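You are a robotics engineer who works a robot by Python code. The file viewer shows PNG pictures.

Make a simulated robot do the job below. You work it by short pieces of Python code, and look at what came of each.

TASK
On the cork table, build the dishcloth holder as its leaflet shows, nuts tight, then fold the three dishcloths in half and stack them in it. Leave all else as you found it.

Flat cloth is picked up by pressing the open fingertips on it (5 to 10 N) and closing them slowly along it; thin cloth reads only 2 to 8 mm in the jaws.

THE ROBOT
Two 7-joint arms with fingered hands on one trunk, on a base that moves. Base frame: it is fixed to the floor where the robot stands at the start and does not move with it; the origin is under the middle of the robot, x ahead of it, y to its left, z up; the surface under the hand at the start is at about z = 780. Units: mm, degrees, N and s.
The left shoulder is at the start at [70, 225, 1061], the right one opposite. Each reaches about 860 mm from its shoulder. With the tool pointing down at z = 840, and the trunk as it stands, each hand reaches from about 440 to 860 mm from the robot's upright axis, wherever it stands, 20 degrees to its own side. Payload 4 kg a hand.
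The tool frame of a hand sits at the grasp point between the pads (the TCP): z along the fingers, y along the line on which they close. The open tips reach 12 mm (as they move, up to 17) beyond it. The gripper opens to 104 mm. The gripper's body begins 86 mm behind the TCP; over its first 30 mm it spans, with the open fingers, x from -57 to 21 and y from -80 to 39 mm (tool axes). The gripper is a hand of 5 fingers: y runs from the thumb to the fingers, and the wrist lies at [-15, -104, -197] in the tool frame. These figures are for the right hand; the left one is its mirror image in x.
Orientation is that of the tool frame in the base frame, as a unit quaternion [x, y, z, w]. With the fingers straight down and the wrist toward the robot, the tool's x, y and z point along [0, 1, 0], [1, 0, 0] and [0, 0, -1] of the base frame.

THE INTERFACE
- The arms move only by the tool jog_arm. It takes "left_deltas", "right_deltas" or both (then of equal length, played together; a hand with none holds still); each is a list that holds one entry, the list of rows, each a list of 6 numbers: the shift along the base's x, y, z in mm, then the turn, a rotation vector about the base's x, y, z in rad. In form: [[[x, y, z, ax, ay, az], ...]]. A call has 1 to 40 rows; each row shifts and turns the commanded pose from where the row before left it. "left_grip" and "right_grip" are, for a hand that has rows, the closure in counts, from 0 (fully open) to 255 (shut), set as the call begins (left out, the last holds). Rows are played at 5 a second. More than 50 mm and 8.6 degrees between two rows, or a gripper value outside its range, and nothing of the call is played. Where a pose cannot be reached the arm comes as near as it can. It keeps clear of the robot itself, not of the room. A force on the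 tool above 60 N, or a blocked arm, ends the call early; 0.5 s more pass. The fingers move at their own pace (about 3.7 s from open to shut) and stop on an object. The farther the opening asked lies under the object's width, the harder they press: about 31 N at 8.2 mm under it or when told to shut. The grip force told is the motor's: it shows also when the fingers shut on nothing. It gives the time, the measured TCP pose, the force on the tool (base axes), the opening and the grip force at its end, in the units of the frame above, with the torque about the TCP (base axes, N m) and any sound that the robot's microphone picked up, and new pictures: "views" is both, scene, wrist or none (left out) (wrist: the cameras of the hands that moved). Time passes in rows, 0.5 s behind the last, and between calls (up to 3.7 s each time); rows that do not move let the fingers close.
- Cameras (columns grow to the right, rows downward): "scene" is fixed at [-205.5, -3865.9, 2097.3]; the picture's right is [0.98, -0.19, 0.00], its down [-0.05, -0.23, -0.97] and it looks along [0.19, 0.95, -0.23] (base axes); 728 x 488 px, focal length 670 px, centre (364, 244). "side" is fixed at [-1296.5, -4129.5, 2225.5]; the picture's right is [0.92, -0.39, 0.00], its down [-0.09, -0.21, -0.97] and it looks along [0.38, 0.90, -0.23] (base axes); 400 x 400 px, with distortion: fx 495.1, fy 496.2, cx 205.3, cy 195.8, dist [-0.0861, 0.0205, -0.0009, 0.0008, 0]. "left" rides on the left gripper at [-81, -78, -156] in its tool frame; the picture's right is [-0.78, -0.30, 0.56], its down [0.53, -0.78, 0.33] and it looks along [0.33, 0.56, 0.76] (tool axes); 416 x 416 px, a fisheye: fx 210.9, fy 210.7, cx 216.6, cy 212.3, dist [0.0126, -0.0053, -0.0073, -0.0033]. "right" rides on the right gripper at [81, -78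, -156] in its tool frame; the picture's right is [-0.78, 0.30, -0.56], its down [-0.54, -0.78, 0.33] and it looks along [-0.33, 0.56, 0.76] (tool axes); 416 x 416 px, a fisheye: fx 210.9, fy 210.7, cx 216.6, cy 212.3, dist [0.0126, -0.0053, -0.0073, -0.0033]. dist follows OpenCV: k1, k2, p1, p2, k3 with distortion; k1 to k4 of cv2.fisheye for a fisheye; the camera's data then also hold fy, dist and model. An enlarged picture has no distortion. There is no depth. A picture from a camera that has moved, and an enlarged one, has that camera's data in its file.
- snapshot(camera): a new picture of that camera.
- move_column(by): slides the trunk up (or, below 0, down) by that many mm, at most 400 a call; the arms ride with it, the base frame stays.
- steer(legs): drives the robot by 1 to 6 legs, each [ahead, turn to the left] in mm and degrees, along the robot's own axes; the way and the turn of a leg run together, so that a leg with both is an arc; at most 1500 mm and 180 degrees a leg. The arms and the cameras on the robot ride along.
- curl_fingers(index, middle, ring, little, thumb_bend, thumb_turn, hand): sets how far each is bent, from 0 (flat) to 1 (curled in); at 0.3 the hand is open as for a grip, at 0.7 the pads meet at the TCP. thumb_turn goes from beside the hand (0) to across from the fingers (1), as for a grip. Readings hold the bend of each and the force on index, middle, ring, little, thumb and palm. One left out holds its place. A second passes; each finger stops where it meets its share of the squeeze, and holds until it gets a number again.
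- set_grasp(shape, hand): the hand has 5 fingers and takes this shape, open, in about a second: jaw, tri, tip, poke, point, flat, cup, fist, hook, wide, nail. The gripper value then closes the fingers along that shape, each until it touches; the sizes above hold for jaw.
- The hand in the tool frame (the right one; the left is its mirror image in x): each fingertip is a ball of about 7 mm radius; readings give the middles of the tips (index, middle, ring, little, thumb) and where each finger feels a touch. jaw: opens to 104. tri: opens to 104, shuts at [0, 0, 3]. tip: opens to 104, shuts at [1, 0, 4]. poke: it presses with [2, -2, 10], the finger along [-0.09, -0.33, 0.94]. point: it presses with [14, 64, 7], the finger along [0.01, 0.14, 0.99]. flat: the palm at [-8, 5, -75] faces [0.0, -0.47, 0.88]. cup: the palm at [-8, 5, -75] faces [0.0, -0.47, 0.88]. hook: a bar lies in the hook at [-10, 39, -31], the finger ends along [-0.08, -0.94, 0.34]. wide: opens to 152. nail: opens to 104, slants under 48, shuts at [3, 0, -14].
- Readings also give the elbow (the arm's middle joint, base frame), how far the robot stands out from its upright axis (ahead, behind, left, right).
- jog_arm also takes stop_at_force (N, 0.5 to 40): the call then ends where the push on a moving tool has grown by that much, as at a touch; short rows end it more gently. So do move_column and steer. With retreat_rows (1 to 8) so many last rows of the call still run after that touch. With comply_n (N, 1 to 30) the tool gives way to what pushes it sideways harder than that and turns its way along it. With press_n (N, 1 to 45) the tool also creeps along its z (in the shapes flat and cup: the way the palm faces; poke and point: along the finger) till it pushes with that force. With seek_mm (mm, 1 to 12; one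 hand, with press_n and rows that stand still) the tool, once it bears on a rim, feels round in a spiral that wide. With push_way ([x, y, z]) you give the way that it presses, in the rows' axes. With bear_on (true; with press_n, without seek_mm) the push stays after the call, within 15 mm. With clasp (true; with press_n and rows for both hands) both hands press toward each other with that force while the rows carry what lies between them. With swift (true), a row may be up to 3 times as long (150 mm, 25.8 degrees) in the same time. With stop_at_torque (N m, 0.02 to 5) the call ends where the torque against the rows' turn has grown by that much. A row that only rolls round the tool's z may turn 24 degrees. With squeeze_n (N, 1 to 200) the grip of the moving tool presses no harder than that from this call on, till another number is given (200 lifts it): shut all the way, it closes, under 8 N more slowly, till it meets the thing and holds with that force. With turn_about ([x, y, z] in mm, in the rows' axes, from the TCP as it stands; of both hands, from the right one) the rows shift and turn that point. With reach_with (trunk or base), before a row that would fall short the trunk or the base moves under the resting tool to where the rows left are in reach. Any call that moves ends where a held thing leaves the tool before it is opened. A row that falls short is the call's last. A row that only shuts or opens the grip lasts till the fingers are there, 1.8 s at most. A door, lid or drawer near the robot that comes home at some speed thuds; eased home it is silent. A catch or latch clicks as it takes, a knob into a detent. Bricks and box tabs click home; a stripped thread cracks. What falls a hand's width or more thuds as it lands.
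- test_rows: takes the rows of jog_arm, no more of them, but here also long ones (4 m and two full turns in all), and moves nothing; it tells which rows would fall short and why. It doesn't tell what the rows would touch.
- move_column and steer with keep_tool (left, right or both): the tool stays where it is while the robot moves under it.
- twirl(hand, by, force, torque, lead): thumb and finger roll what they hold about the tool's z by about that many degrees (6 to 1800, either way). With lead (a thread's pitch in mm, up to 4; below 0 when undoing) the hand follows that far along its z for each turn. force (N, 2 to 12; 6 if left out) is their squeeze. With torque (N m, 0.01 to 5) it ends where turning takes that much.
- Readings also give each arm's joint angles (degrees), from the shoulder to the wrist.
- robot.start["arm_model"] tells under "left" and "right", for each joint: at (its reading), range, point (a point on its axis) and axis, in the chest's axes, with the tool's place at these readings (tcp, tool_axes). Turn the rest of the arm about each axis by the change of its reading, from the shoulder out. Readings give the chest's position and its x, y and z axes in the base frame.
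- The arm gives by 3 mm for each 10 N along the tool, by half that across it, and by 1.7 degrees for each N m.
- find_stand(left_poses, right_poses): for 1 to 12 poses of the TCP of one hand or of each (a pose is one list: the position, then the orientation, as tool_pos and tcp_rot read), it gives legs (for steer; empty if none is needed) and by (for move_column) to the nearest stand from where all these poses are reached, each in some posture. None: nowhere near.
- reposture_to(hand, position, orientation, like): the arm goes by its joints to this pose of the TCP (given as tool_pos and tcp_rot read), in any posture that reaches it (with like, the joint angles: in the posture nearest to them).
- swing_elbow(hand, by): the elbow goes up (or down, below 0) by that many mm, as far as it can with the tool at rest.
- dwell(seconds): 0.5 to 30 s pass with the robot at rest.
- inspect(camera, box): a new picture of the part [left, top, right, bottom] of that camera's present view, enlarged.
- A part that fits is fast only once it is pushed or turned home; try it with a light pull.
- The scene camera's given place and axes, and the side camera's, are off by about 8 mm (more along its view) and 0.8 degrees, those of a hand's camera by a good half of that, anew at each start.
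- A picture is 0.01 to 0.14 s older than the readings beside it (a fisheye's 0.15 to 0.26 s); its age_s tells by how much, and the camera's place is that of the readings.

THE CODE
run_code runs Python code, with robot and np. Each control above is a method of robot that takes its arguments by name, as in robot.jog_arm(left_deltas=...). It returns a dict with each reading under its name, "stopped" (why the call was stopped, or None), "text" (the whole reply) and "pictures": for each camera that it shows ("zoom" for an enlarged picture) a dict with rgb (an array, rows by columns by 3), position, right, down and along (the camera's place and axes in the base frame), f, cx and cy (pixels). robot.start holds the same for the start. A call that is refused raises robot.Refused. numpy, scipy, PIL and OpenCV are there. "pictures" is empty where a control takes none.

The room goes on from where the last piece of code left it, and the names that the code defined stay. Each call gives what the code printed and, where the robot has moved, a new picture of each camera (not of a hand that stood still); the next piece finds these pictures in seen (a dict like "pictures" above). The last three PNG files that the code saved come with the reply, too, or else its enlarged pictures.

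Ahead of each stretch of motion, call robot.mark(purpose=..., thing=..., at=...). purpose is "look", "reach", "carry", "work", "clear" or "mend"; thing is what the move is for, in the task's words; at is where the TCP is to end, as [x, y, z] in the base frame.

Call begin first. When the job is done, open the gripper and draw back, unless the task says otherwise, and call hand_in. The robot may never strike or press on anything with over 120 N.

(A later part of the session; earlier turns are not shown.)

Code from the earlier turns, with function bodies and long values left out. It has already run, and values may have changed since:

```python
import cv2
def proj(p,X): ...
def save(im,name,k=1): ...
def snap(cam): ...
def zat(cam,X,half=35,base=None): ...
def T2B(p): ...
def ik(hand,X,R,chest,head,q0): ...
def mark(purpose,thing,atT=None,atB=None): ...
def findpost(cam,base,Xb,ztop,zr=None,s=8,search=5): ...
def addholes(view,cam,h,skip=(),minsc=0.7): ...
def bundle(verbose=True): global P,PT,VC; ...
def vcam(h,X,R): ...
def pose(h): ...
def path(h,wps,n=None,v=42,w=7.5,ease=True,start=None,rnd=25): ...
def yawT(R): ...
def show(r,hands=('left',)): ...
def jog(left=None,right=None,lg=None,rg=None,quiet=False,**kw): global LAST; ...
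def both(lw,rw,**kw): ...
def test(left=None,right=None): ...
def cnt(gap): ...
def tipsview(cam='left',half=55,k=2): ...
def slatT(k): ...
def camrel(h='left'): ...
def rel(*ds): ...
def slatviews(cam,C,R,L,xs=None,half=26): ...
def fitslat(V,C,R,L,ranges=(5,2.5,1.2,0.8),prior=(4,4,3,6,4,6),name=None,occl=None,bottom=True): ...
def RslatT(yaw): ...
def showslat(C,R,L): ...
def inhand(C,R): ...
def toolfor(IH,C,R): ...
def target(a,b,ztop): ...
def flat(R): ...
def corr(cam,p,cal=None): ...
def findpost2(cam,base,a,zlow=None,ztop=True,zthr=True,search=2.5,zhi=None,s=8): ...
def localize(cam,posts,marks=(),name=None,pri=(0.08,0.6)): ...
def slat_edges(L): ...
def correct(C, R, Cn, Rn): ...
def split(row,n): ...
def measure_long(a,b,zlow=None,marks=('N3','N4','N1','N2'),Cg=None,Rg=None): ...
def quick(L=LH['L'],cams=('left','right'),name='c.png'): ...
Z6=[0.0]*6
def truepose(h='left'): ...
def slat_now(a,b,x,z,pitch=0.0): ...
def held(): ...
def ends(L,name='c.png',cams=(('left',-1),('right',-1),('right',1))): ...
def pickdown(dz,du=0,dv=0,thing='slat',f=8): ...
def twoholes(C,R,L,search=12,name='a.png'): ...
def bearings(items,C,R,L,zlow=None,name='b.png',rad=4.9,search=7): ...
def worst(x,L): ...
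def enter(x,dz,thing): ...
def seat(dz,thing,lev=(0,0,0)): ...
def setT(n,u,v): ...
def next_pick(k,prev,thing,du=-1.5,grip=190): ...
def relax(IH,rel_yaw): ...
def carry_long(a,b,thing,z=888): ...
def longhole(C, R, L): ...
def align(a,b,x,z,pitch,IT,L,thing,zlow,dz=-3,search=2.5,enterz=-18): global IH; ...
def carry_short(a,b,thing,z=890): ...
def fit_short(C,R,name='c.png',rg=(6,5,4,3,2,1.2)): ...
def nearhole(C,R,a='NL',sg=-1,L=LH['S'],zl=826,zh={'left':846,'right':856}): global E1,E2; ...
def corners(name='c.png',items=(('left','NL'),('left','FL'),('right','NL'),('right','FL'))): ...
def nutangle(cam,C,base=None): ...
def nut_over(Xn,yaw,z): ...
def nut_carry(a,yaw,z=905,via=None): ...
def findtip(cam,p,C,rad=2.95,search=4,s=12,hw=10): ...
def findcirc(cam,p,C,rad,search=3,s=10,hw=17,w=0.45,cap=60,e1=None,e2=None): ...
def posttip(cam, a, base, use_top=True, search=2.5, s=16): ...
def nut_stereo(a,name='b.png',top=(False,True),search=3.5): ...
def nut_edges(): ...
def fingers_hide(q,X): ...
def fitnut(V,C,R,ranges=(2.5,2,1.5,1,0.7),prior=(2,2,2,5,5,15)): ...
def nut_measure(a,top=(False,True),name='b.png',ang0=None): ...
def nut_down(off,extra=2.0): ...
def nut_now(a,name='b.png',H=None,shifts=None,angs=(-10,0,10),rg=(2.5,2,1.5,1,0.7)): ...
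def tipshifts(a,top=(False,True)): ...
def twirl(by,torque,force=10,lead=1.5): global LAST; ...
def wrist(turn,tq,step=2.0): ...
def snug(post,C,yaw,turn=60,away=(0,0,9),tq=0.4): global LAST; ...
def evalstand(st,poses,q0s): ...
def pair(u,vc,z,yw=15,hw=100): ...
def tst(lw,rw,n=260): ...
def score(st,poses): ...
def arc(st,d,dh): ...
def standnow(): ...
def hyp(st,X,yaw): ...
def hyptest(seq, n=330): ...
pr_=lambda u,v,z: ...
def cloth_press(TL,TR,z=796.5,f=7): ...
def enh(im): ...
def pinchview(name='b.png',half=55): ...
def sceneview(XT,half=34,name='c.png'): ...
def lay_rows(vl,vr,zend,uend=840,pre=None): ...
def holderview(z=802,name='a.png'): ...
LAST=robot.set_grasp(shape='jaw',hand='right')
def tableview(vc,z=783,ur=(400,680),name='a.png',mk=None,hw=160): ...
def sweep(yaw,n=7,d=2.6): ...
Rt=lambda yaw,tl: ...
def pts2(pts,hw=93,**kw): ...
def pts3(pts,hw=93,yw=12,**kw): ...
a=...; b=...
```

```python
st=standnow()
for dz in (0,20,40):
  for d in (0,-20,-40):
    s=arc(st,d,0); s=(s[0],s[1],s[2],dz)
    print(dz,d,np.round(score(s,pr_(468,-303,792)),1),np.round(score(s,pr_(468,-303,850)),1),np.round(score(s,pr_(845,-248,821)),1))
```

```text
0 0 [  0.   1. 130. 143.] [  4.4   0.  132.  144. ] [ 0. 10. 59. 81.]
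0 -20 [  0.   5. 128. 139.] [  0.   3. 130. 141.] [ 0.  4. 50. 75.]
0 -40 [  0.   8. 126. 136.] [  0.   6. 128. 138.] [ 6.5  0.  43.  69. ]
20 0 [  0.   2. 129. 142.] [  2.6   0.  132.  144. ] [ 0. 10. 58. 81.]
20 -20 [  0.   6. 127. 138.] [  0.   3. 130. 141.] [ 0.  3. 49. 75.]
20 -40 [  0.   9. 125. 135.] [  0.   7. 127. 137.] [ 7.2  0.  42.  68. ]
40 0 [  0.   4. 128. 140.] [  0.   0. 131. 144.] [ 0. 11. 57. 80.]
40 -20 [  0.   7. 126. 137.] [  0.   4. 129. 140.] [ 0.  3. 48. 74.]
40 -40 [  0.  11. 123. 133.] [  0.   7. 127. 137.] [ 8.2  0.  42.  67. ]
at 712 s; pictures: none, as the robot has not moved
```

```python
mark('reach','purple dishcloth',[480,-203,850])
r=jog([Z6]*3,[Z6]*3,lg=cnt(30),rg=cnt(30))
a,b=pts3([(410,-300,842,21),(450,-303,862,10),(486,-303,850,1)],hw=100,yw=12,v=16,rnd=15); t=test(a,b)
if t['text'].startswith('every'): r=jog(a,b,lg=cnt(64),rg=cnt(64))
```

```text
t 713.0 stopped None []
left T [ 405.8 -204.7  812.5] yaw -12.92 zax [-0.379  0.002 -0.925] F [ 0.   1.3 -1. ] gap 30.5 gf 0.0 ff [0.0, 0.1, 0.0, 0.0, 0.0, 0.1]
   tips [[-5.6, 22.1, 4.1], [11.3, 22.1, 3.7], [27.0, 22.4, -0.5], [41.4, 25.2, -12.0], [0.2, -22.9, 3.0]] q [95.0, 5.0, -99.0, 130.0, 74.0, -86.0, 132.0] elb [ 611.   42. 1087.] chestz 1061.1
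right T [ 405.  -390.9  812.3] yaw 13.08 zax [-0.374 -0.004 -0.927] F [0.  0.  0.2] gap 31.1 gf 0.1 ff [0.1, 0.0, 0.0, 0.0, 0.1, 0.1]
   tips [[6.1, 21.5, 3.8], [-11.3, 22.0, 3.4], [-27.7, 23.0, 0.4], [-42.8, 25.3, -12.2], [0.5, -22.9, 2.9]] q [76.0, 80.0, -83.0, 143.0, -103.0, 73.0, -142.0] elb [ 166. -644. 1045.] chestz 1061.1
every row is in reach
left fingertips at the last pose, as now bent (base frame): [[549.0, 1.0, 845.0], [546.0, 18.0, 845.0], [543.0, 34.0, 849.0], [543.0, 49.0, 861.0], [503.0, -1.0, 847.0]]
right fingertips at the last pose, as now bent (base frame): [[619.0, -164.0, 846.0], [629.0, -178.0, 846.0], [640.0, -191.0, 849.0], [650.0, -202.0, 861.0], [586.0, -194.0, 847.0]]
t 715.4 stopped None []
left T [ 485.6 -202.7  849.4] yaw -12.2 zax [-0.013 -0.    -1.   ] F [-0.5  0.2  0.9] gap 63.8 gf 0.0 ff [0.0, 0.0, 0.0, 0.0, 0.0, 0.1]
   tips [[-5.5, 38.7, 4.0], [11.0, 38.8, 4.5], [26.9, 39.7, -0.1], [42.3, 40.2, -12.1], [0.1, -40.0, 3.3]] q [105.0, 4.0, -103.0, 131.0, 66.0, -95.0, 131.0] elb [ 602.   40. 1145.] chestz 1062.9
right T [ 485.6 -403.5  850.2] yaw 11.87 zax [-0.018  0.    -1.   ] F [ 0.8 -0.2  0.7] gap 62.7 gf 0.0 ff [0.1, 0.0, 0.0, 0.1, 0.0, 0.0]
   tips [[6.2, 39.2, 4.6], [-11.1, 38.9, 3.9], [-28.6, 40.1, -0.1], [-42.6, 41.3, -11.9], [0.1, -40.2, 3.2]] q [76.0, 81.0, -79.0, 141.0, -114.0, 60.0, -141.0] elb [ 156. -644. 1050.] chestz 1062.9
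at 715 s; pictures: scene, right, left, side
```

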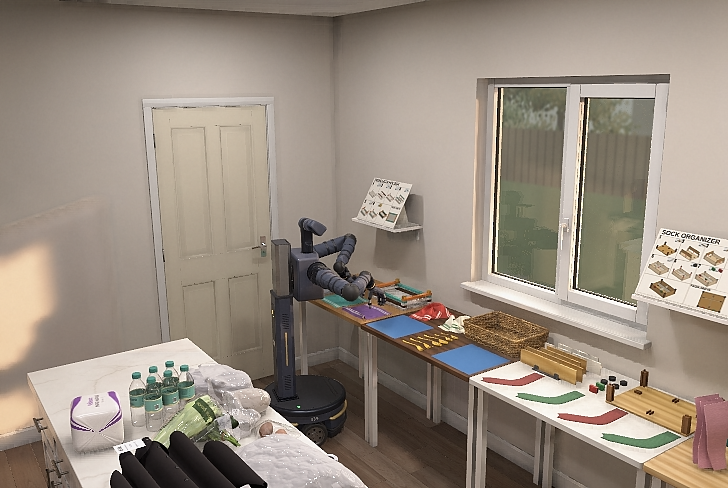

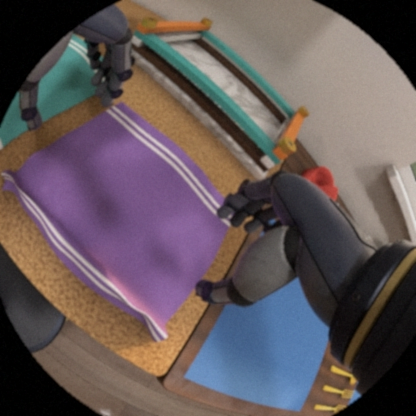

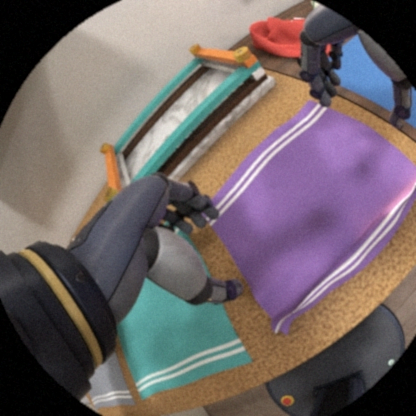

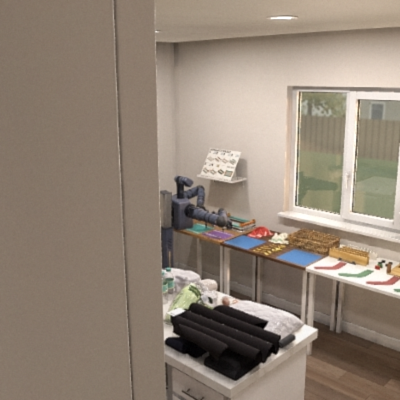

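```python
tableview(-303,783,(330,640),'a.png')
sceneview([480,-298,800],36,'c.png')
```

```text
at 715 s; pictures: a.png, c.png
```

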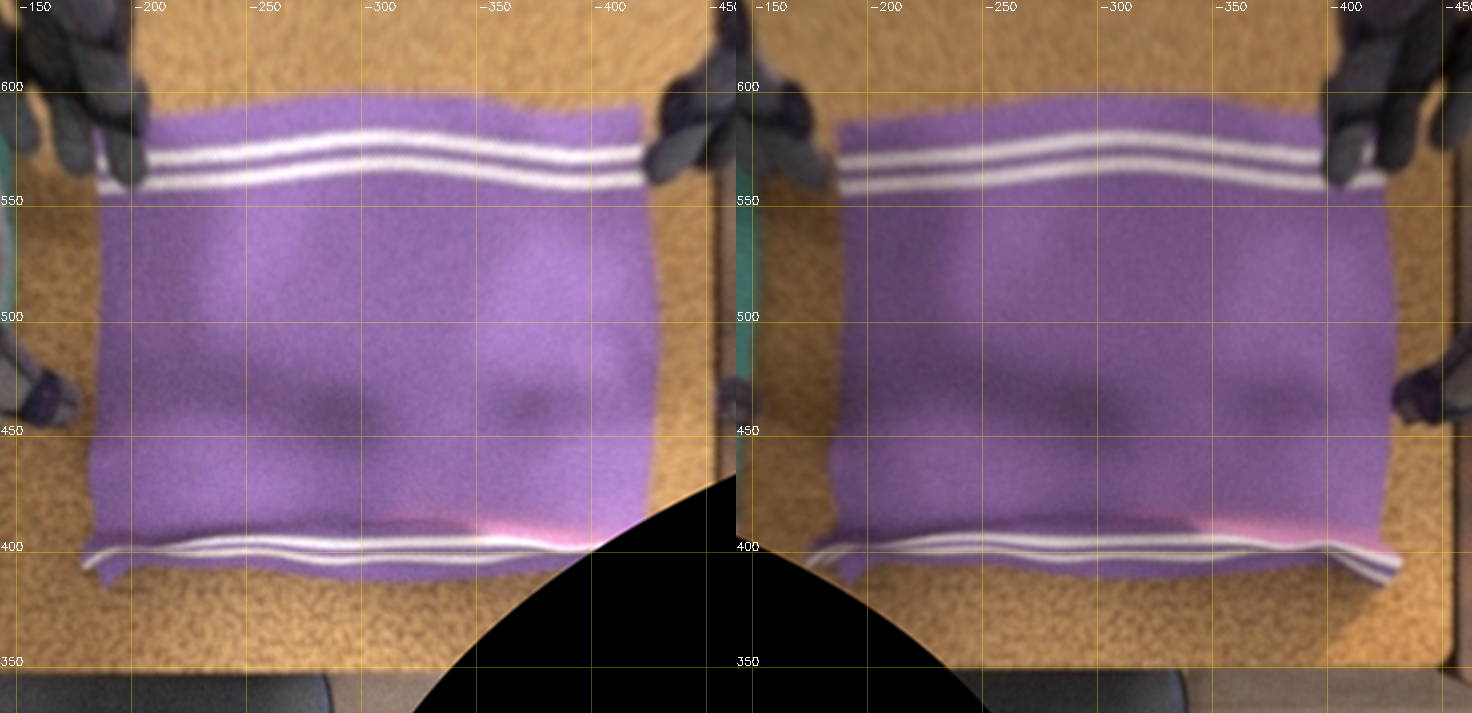

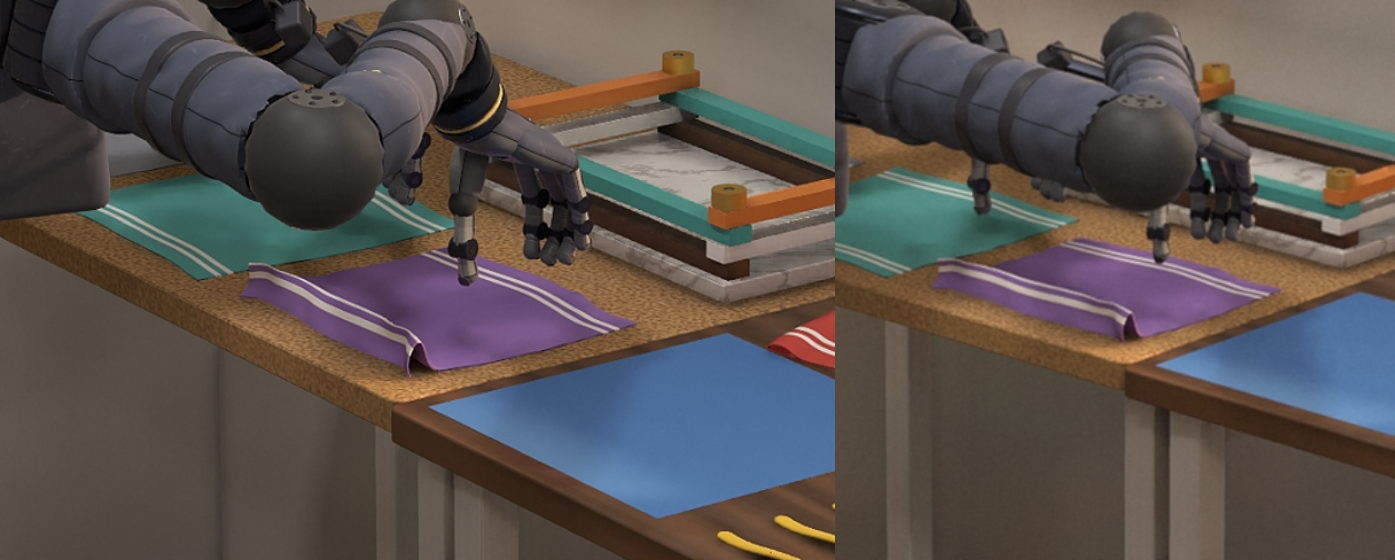

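```python
a,b=pts3([(475,-306,818,-0.5),(470,-306,806,-1.2),(470,-306,796.5,-1.2)],hw=95,yw=13,v=16,rnd=0); t=test(a,b)
for yw in (12,13,15):
    st=standnow(); ch=T2B([st[0],st[1],1063])
    q,e,m,el=ik('right',T2B([470,-401,792]),Rt(yw,-1.2),ch,st[2]+23,np.array(LAST['right_joint angles'])); print(yw,q.round(),e,m)
```

```text
every row is in reach
left fingertips at the last pose, as now bent (base frame): [[554.0, -10.0, 794.0], [551.0, 7.0, 794.0], [550.0, 23.0, 798.0], [548.0, 38.0, 810.0], [476.0, -18.0, 793.0]]
right fingertips at the last pose, as now bent (base frame): [[617.0, -157.0, 793.0], [627.0, -171.0, 793.0], [638.0, -184.0, 797.0], [648.0, -195.0, 809.0], [557.0, -208.0, 792.0]]
12 [  50.   83.  -69.  143. -133.   53. -137.] 0.002394226625141505 0.8870158745950789
13 [  51.   83.  -69.  143. -132.   52. -138.] 0.0023191763742946548 1.1573952945319377
15 [  52.   84.  -70.  142. -130.   50. -141.] 0.0021634723595784803 1.7124726355371536
at 715 s; pictures: scene, side
```

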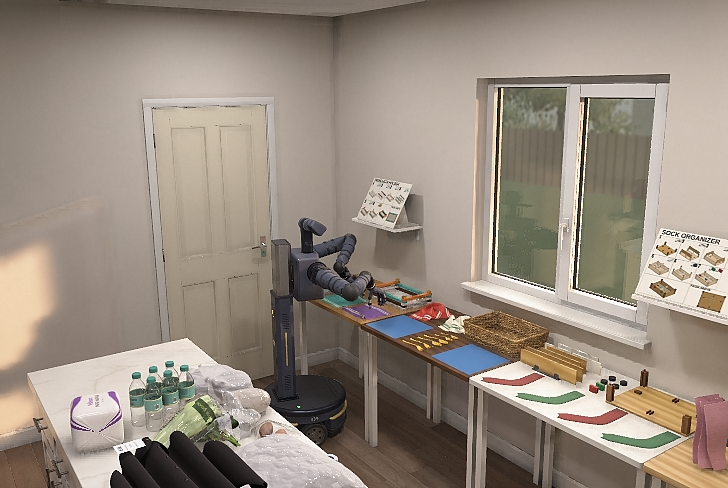

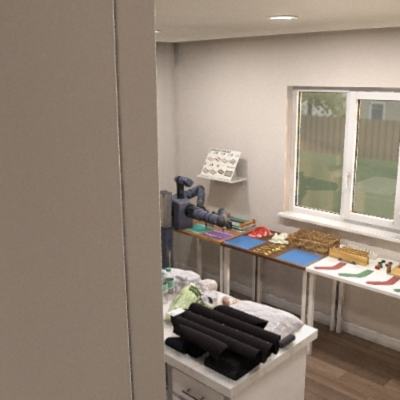

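```python
mark('reach','purple dishcloth',[470,-211,793])
r=jog(a,b)
if not r['stopped']:
    r=jog([Z6]*4,[Z6]*4,press_n=7,squeeze_n=20); print(r.get('left_touch'),r.get('right_touch'))
```

```text
t 717.1 stopped None []
left T [ 469.8 -210.9  796.8] yaw -12.86 zax [ 0.018  0.005 -1.   ] F [0.5 0.1 0.4] gap 63.8 gf 0.1 ff [0.0, 0.1, 0.0, 0.0, 0.0, 0.0]
   tips [[-5.5, 38.7, 4.0], [11.0, 38.8, 4.5], [26.9, 39.7, -0.1], [42.3, 40.2, -12.1], [0.1, -40.0, 3.3]] q [95.0, -2.0, -108.0, 129.0, 56.0, -100.0, 135.0] elb [ 601.    8. 1086.] chestz 1062.4
right T [ 470.2 -400.1  796.2] yaw 13.0 zax [ 0.016  0.    -1.   ] F [ 0.1 -0.2  0.1] gap 62.7 gf 0.0 ff [0.0, 0.1, 0.1, 0.0, 0.0, 0.0]
   tips [[6.2, 39.2, 4.6], [-11.1, 38.9, 3.9], [-28.6, 40.1, -0.1], [-42.6, 41.3, -11.9], [0.1, -40.2, 3.2]] q [70.0, 84.0, -88.0, 143.0, -131.0, 51.0, -137.0] elb [ 140. -643. 1044.] chestz 1062.4
t 718.6 stopped None []
left T [ 469.7 -211.4  792.3] yaw -12.78 zax [ 0.016  0.004 -1.   ] F [ 0.1 -0.4  6.5] gap 63.6 gf 0.0 ff [0.0, 0.0, 0.0, 0.0, 0.0, 0.0]
   tips [[-5.5, 38.7, 4.0], [11.0, 38.8, 4.5], [26.9, 39.7, -0.1], [42.3, 40.2, -12.1], [0.1, -40.0, 3.3]] q [95.0, -2.0, -108.0, 129.0, 55.0, -100.0, 134.0] elb [ 601.    8. 1083.] chestz 1062.4
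right T [ 470.5 -400.5  793.1] yaw 13.0 zax [ 0.02  -0.002 -1.   ] F [1.3 0.4 7. ] gap 65.5 gf 0.0 ff [0.1, 0.0, 0.0, 0.1, 0.0, 0.0]
   tips [[6.2, 39.2, 4.6], [-11.1, 38.9, 3.9], [-28.6, 40.1, -0.1], [-42.6, 41.3, -11.9], [0.1, -40.2, 3.2]] q [70.0, 84.0, -88.0, 143.0, -132.0, 50.0, -136.0] elb [ 141. -642. 1043.] chestz 1062.4
None None
at 719 s; pictures: scene, right, left, side
```

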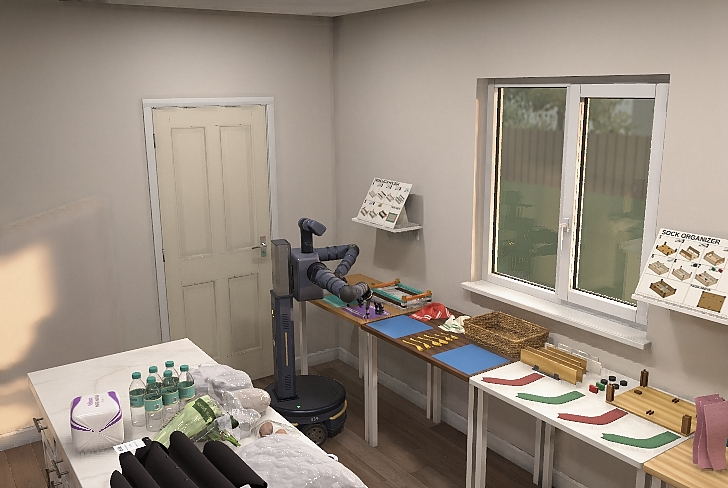

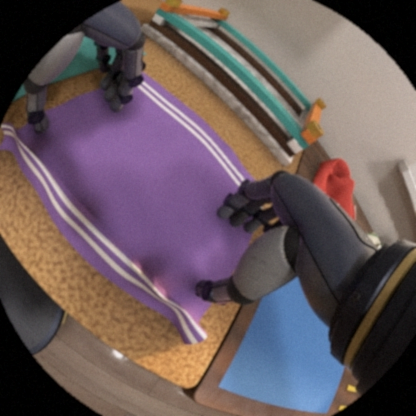

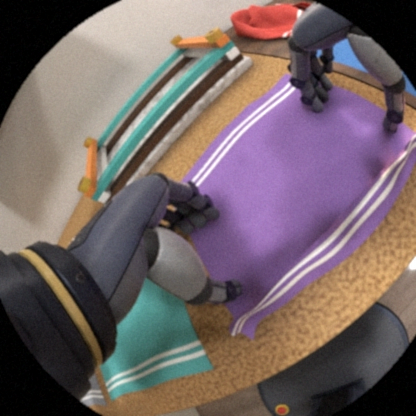

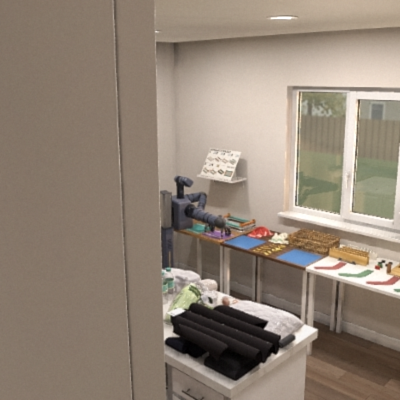

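```python
tableview(-303,783,(350,620),'a.png')
pinchview('b.png')
```

```text
at 719 s; pictures: a.png, b.png
```

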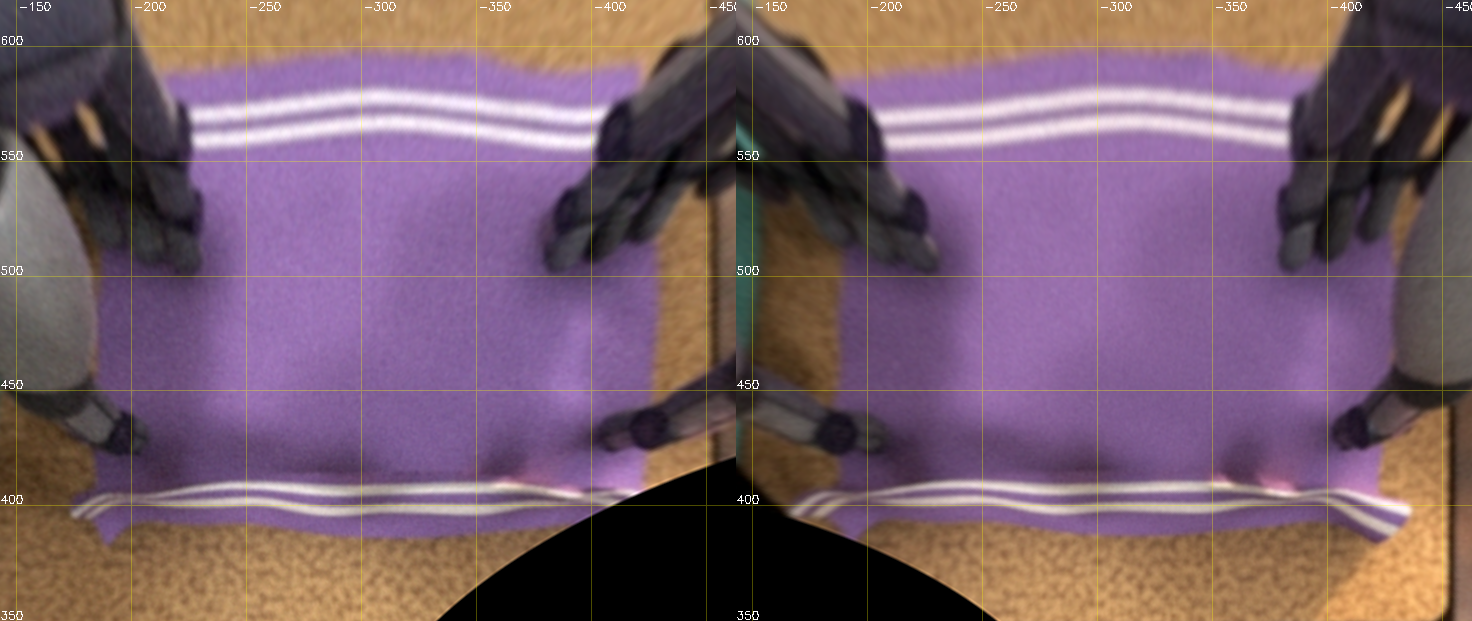

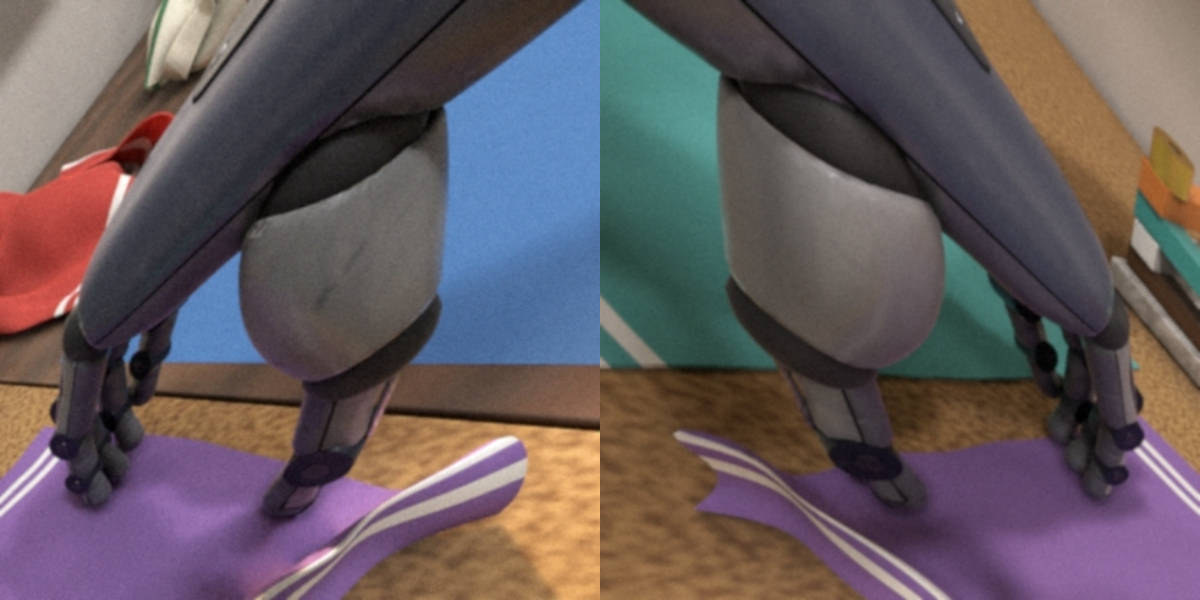

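```python
mark('work','purple dishcloth',[470,-211,793])
r=jog([Z6]*14,[Z6]*14,lg=255,rg=255,press_n=7,squeeze_n=20)
```

```text
t 724.1 stopped None []
left T [ 468.8 -211.4  790.3] yaw -12.86 zax [ 0.023 -0.002 -1.   ] F [-1.9  0.5  6.4] gap 0.0 gf 19.5 ff [0.0, 0.1, 0.0, 0.1, 0.1, 0.0]
   tips [[-6.6, -2.7, 2.1], [11.2, 1.1, 1.3], [28.0, 0.0, 0.1], [42.8, 1.8, -12.6], [1.4, -7.0, 0.9]] q [94.0, -2.0, -109.0, 129.0, 54.0, -100.0, 135.0] elb [ 601.    8. 1080.] chestz 1062.4
right T [ 469.2 -399.8  791.6] yaw 13.0 zax [ 0.024 -0.001 -1.   ] F [-3.4 -1.9  8.4] gap 0.0 gf 20.0 ff [0.1, 0.0, 0.1, 0.0, 0.0, 0.1]
   tips [[5.7, -2.2, 1.4], [-12.9, -4.6, 2.1], [-28.1, -0.1, -0.2], [-41.6, 2.2, -12.3], [0.2, -16.6, 2.1]] q [69.0, 84.0, -88.0, 143.0, -133.0, 50.0, -136.0] elb [ 140. -643. 1043.] chestz 1062.4
at 724 s; pictures: scene, right, left, side
```

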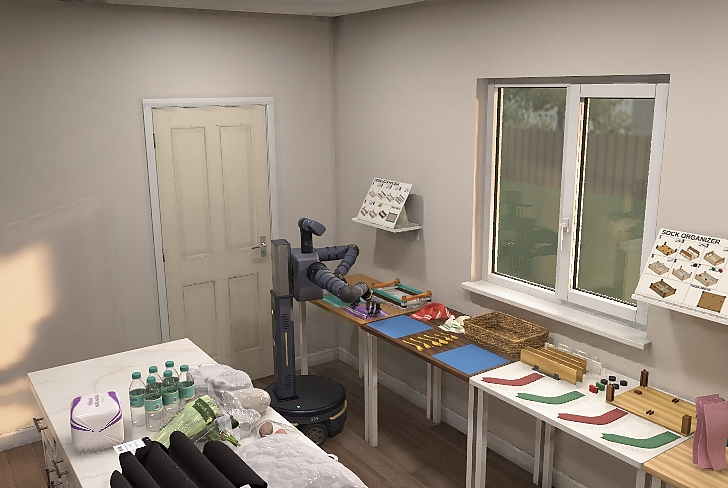

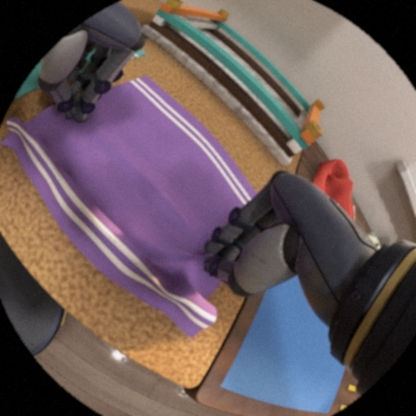

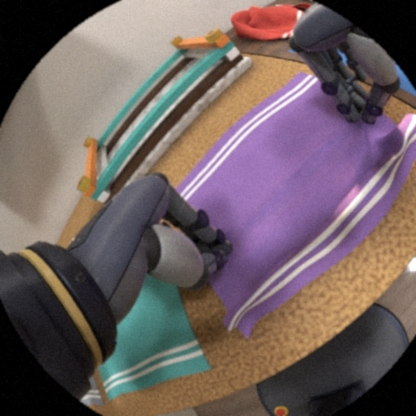

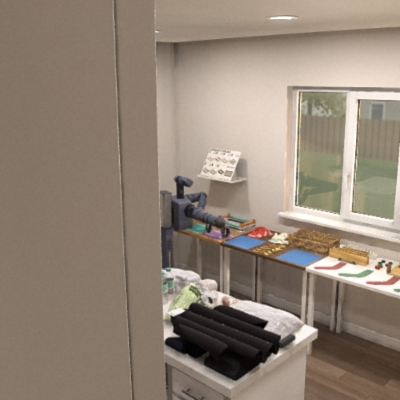

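```python
tableview(-303,783,(350,620),'a.png')
pinchview('b.png')
```

```text
at 724 s; pictures: a.png, b.png
```

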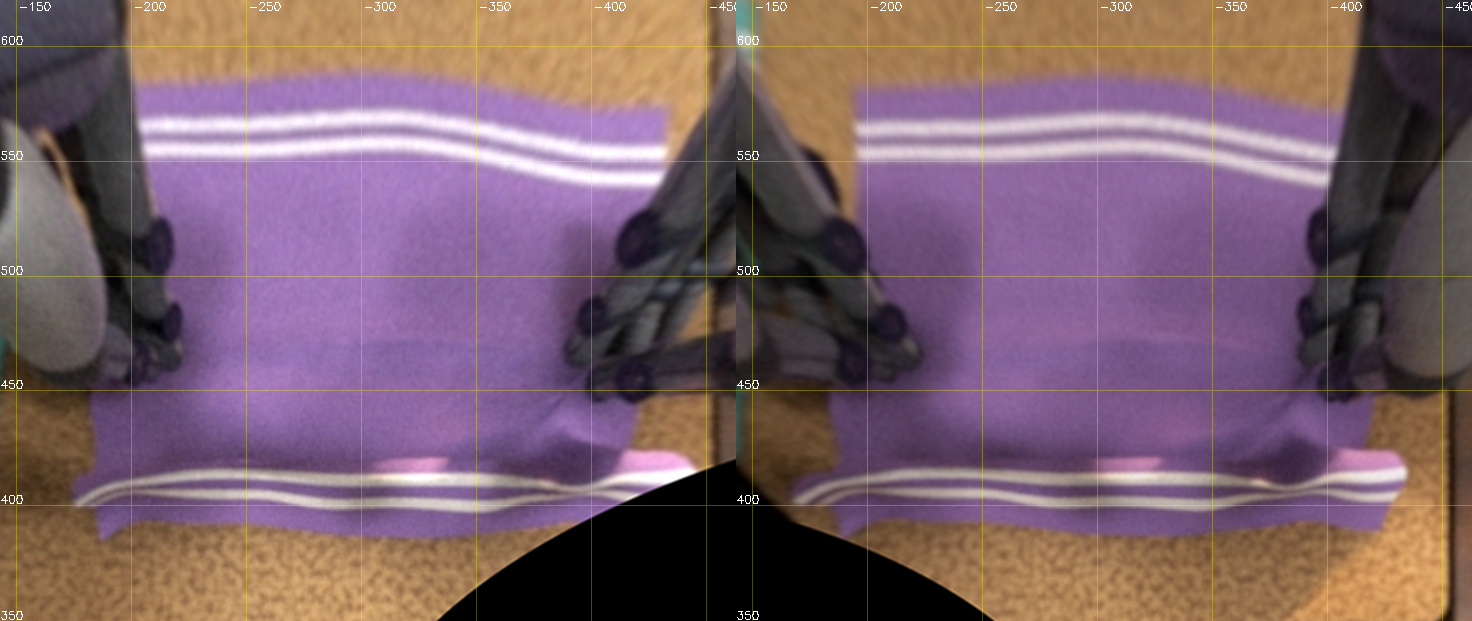

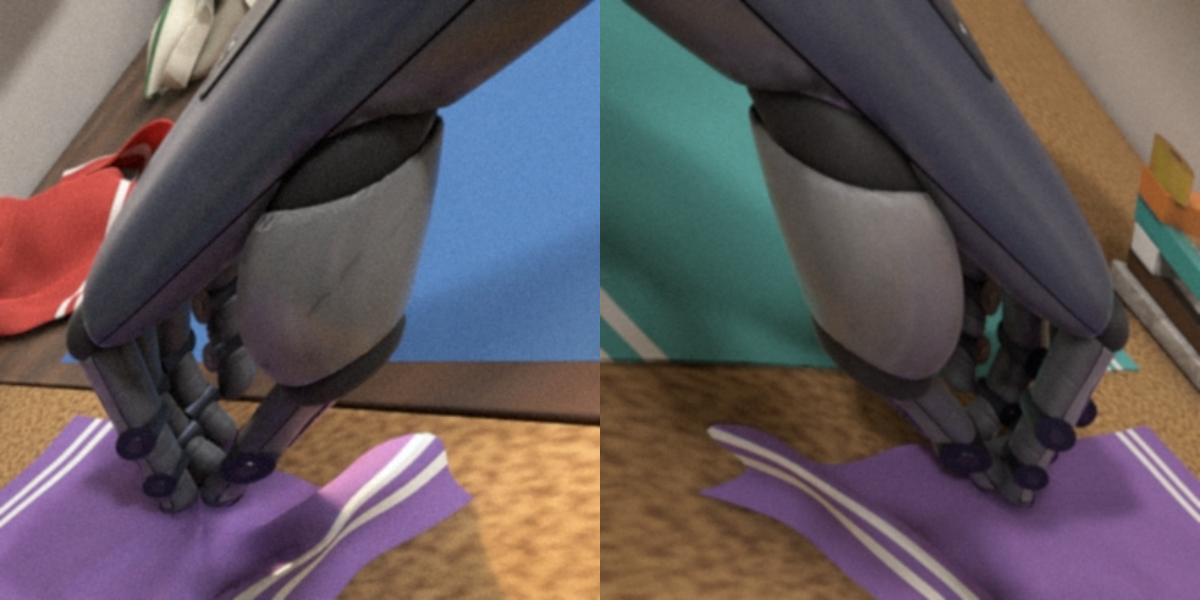

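```python
pinchview('b.png',24)
zl=zat('left',pose('left')[0],30); zr=zat('right',pose('right')[0],30)
save(np.hstack([cv2.resize(zl['rgb'],(600,600)),cv2.resize(zr['rgb'],(600,600))]),'a.png')
sceneview([470,-330,790],22,'c.png')
```

```text
at 724 s; pictures: b.png, a.png, c.png
```

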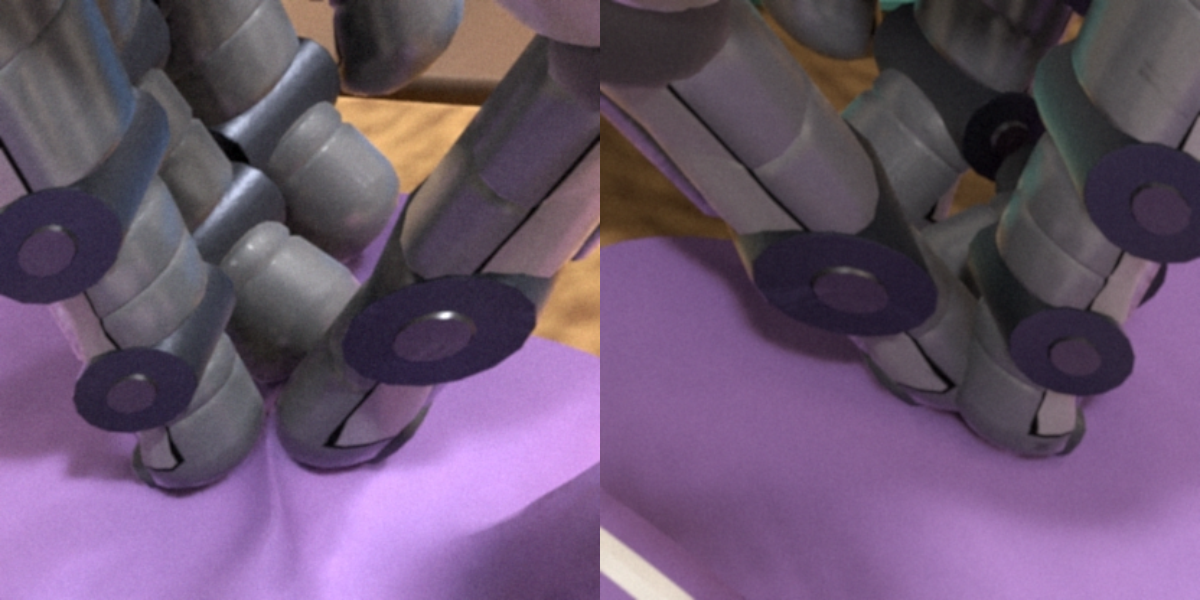

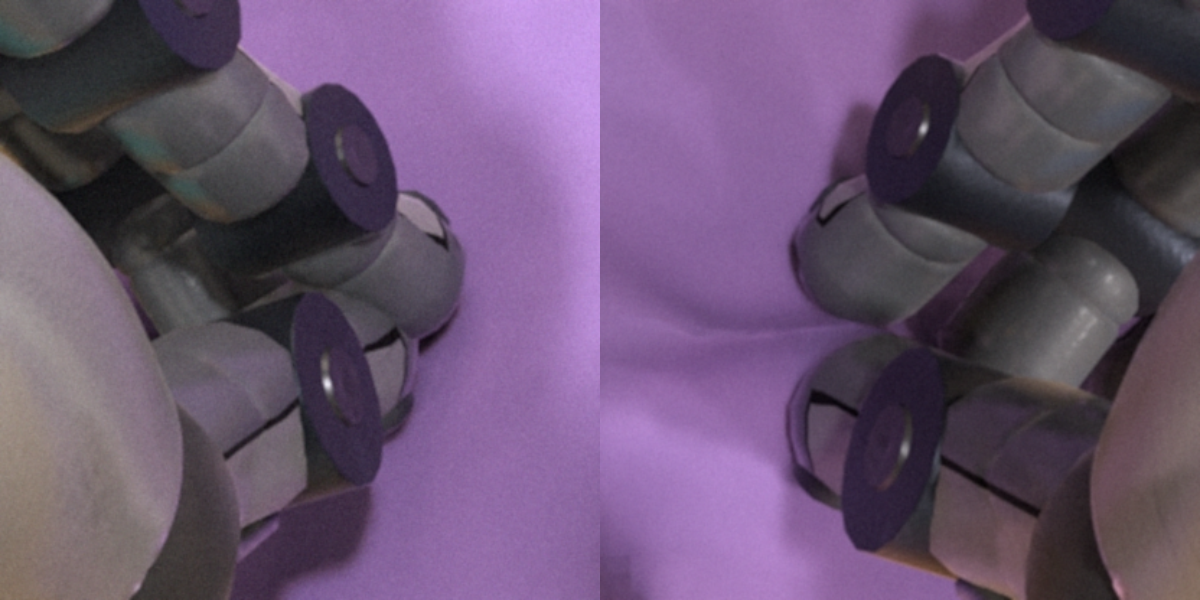

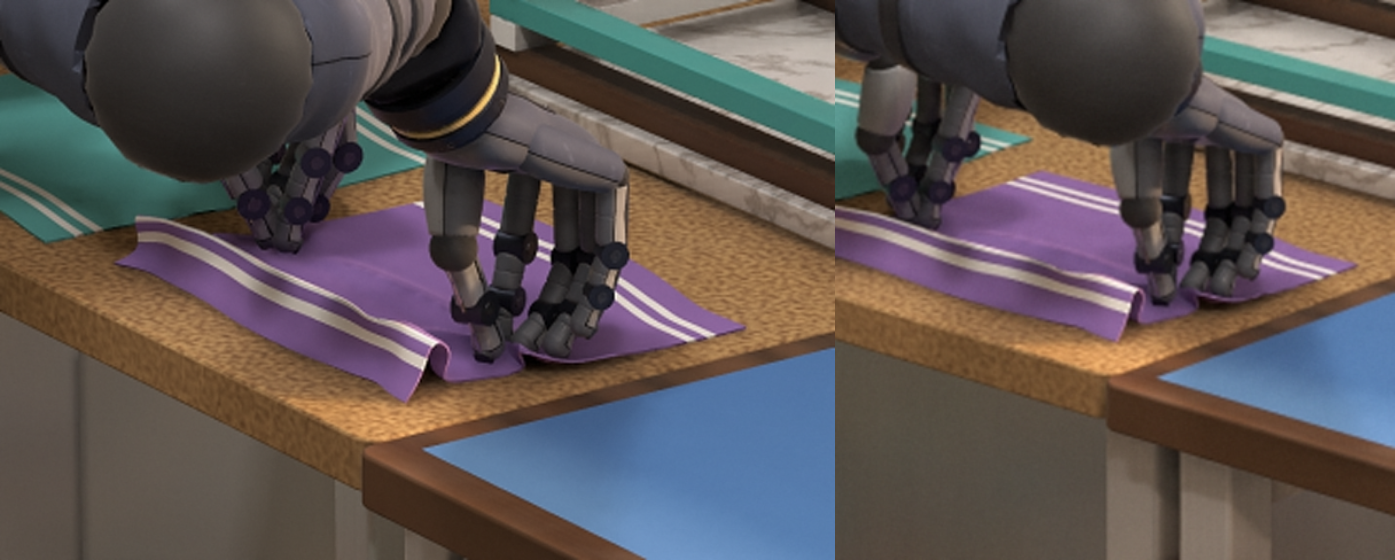

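```python
mark('mend','purple dishcloth',[470,-211,812])
a=rel(*[(0,0,6)]*4)+[Z6]*3; b=rel(*[(0.8,0,4.5)]*4)+[Z6]*3
print(a[0],b[0])
r=jog(a,b,lg=cnt(64))
```

```text
[0.0, 0.0, 6.0, 0.0, 0.0, 0.0] [0.7364038827619522, 0.31258490279141904, 4.5, 0.0, 0.0, 0.0]
t 725.6 stopped None []
left T [ 470.  -211.7  812.1] yaw -12.86 zax [ 0.022  0.    -1.   ] F [-0.6  0.4 -0.8] gap 65.5 gf 0.0 ff [0.0, 0.1, 0.0, 0.0, 0.1, 0.1]
   tips [[-5.2, 38.5, 3.6], [11.2, 40.2, 4.2], [27.6, 39.4, -0.1], [41.9, 41.3, -11.5], [-0.2, -39.7, 2.3]] q [96.0, -1.0, -105.0, 130.0, 57.0, -101.0, 134.0] elb [ 601.   12. 1092.] chestz 1062.4
right T [ 473.6 -400.3  806.9] yaw 13.0 zax [ 0.026  0.001 -1.   ] F [0.6 0.4 0.3] gap 0.0 gf 20.4 ff [0.0, 0.1, 0.0, 0.0, 0.0, 0.0]
   tips [[6.6, -0.9, 3.2], [-12.4, -3.5, 3.1], [-28.1, -0.1, -0.2], [-41.6, 2.2, -12.3], [0.1, -14.2, 2.1]] q [71.0, 84.0, -86.0, 143.0, -129.0, 52.0, -138.0] elb [ 141. -643. 1045.] chestz 1062.4
at 726 s; pictures: scene, right, left, side
```

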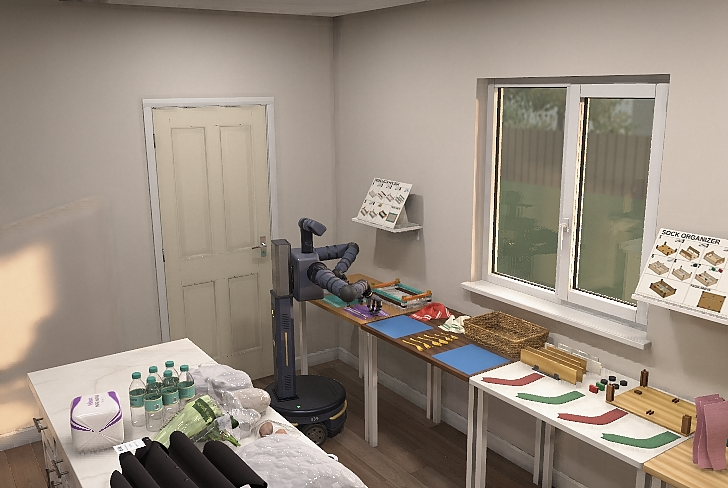

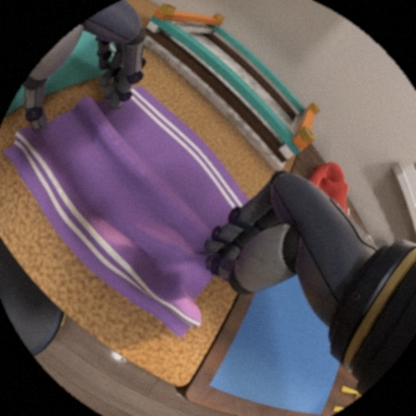

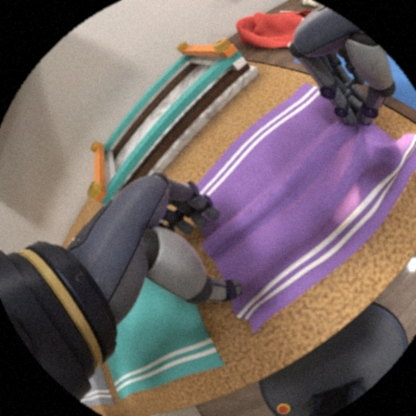

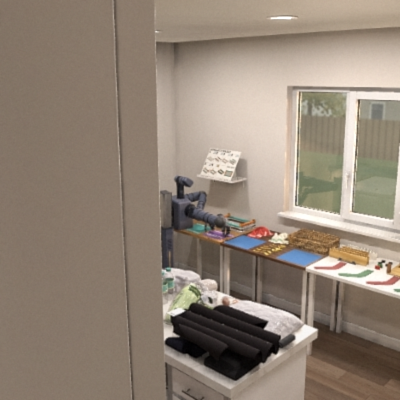

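```python
tableview(-303,783,(350,620),'a.png')
pinchview('b.png',45)
sceneview([470,-310,790],24,'c.png')
```

```text
at 726 s; pictures: a.png, b.png, c.png
```

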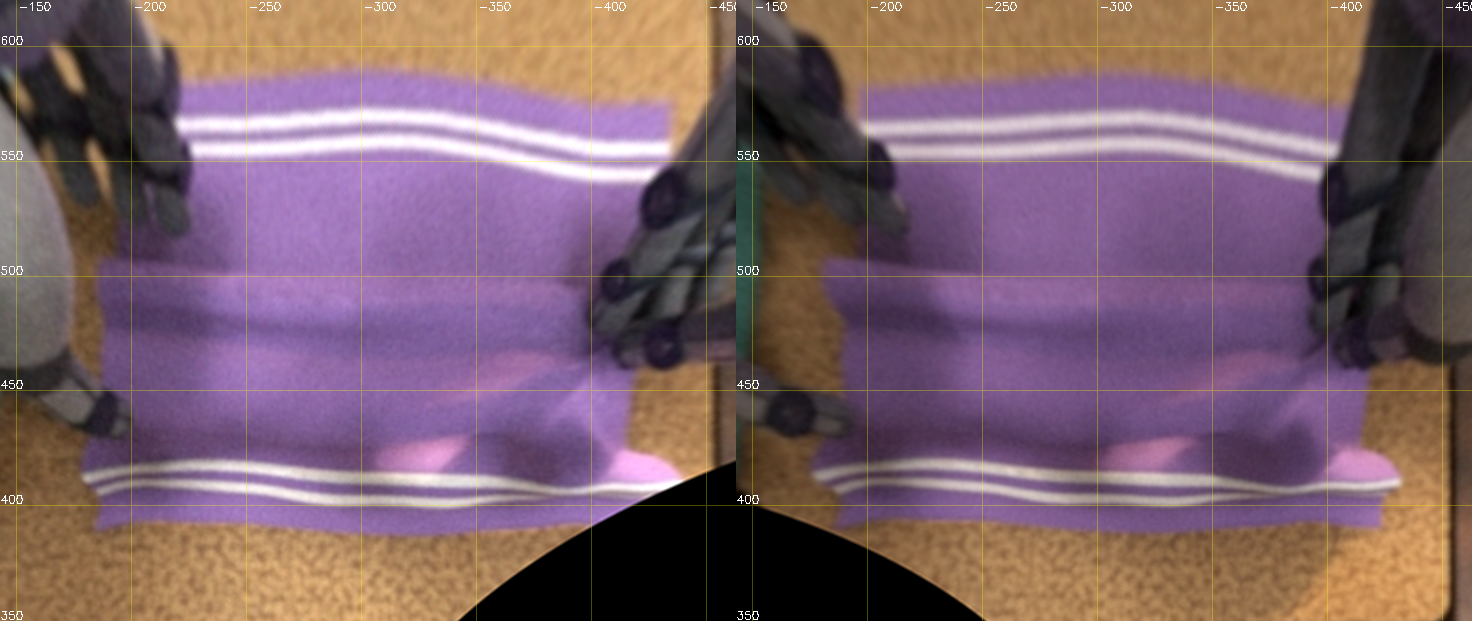

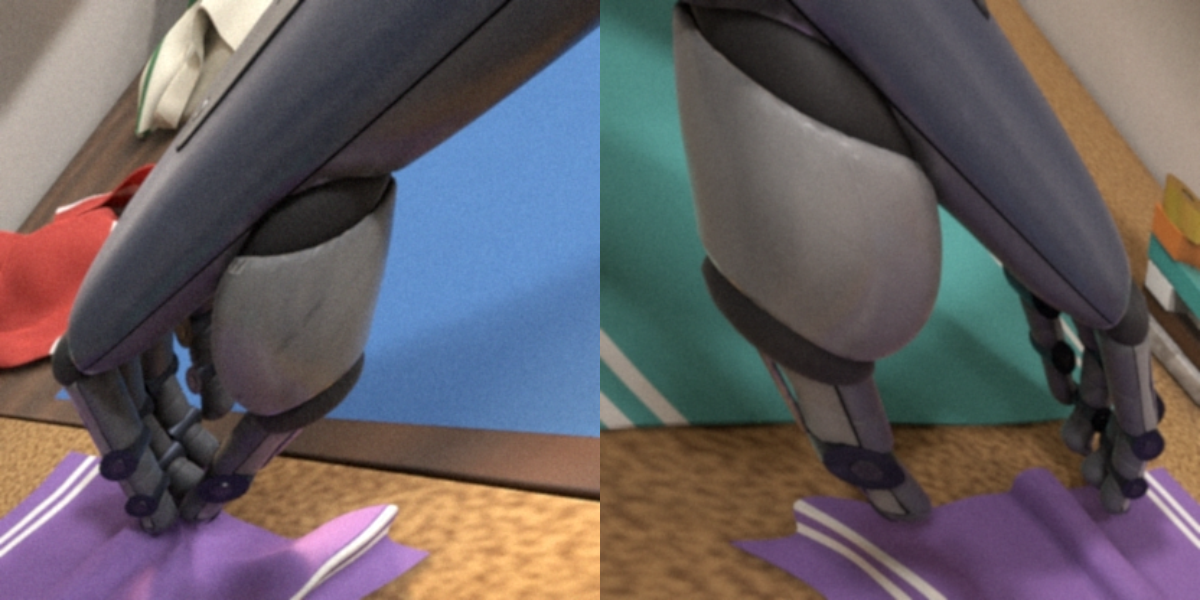

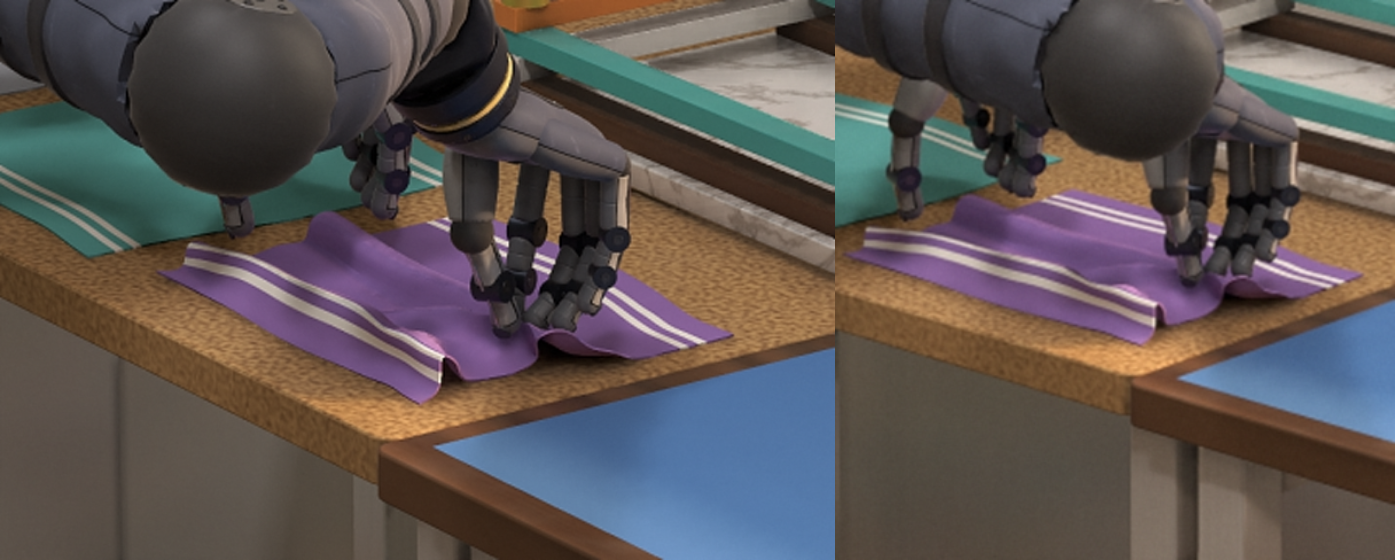

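```python
def sideT(q,v,ur,zr,s=5,grid=10):
    us=ur[0]+(np.arange(int((ur[1]-ur[0])*s))+0.5)/s; zs=zr[1]-(np.arange(int((zr[1]-zr[0])*s))+0.5)/s
    U,Z=np.meshgrid(us,zs)
    uv=(proj(q,T2B(np.stack([U,np.full_like(U,v),Z],-1)))-0.5).astype(np.float32)
    im=cv2.remap(np.ascontiguousarray(q['rgb']),uv[...,0],uv[...,1],cv2.INTER_CUBIC); ov=im.copy()
    for x in np.arange(np.ceil(ur[0]/grid)*grid,ur[1],grid): c=int((x-ur[0])*s); cv2.line(ov,(c,0),(c,im.shape[0]),(255,255,0),1)
    for x in np.arange(np.ceil(zr[0]/grid)*grid,zr[1],grid): c=int((zr[1]-x)*s); cv2.line(ov,(0,c),(im.shape[1],c),(255,255,0),1)
    im=cv2.addWeighted(im,0.8,ov,0.2,0)
    for x in np.arange(np.ceil(ur[0]/20)*20,ur[1],20): cv2.putText(im,str(int(x)),(int((x-ur[0])*s)+1,10),0,0.38,(255,255,255),1)
    for x in np.arange(np.ceil(zr[0]/20)*20,zr[1],20): cv2.putText(im,str(int(x)),(0,int((zr[1]-x)*s)-2),0,0.38,(255,255,255),1)
    return im
ps=snap('scene'); zs_=zat('scene',T2B([480,-190,790]),24,corr('scene',ps))
print(zs_.keys())
```

```text
dict_keys(['position', 'right', 'down', 'along', 'f', 'cx', 'cy', 'age_s', 'rgb'])
at 726 s; pictures: 1744_zoom.png
```

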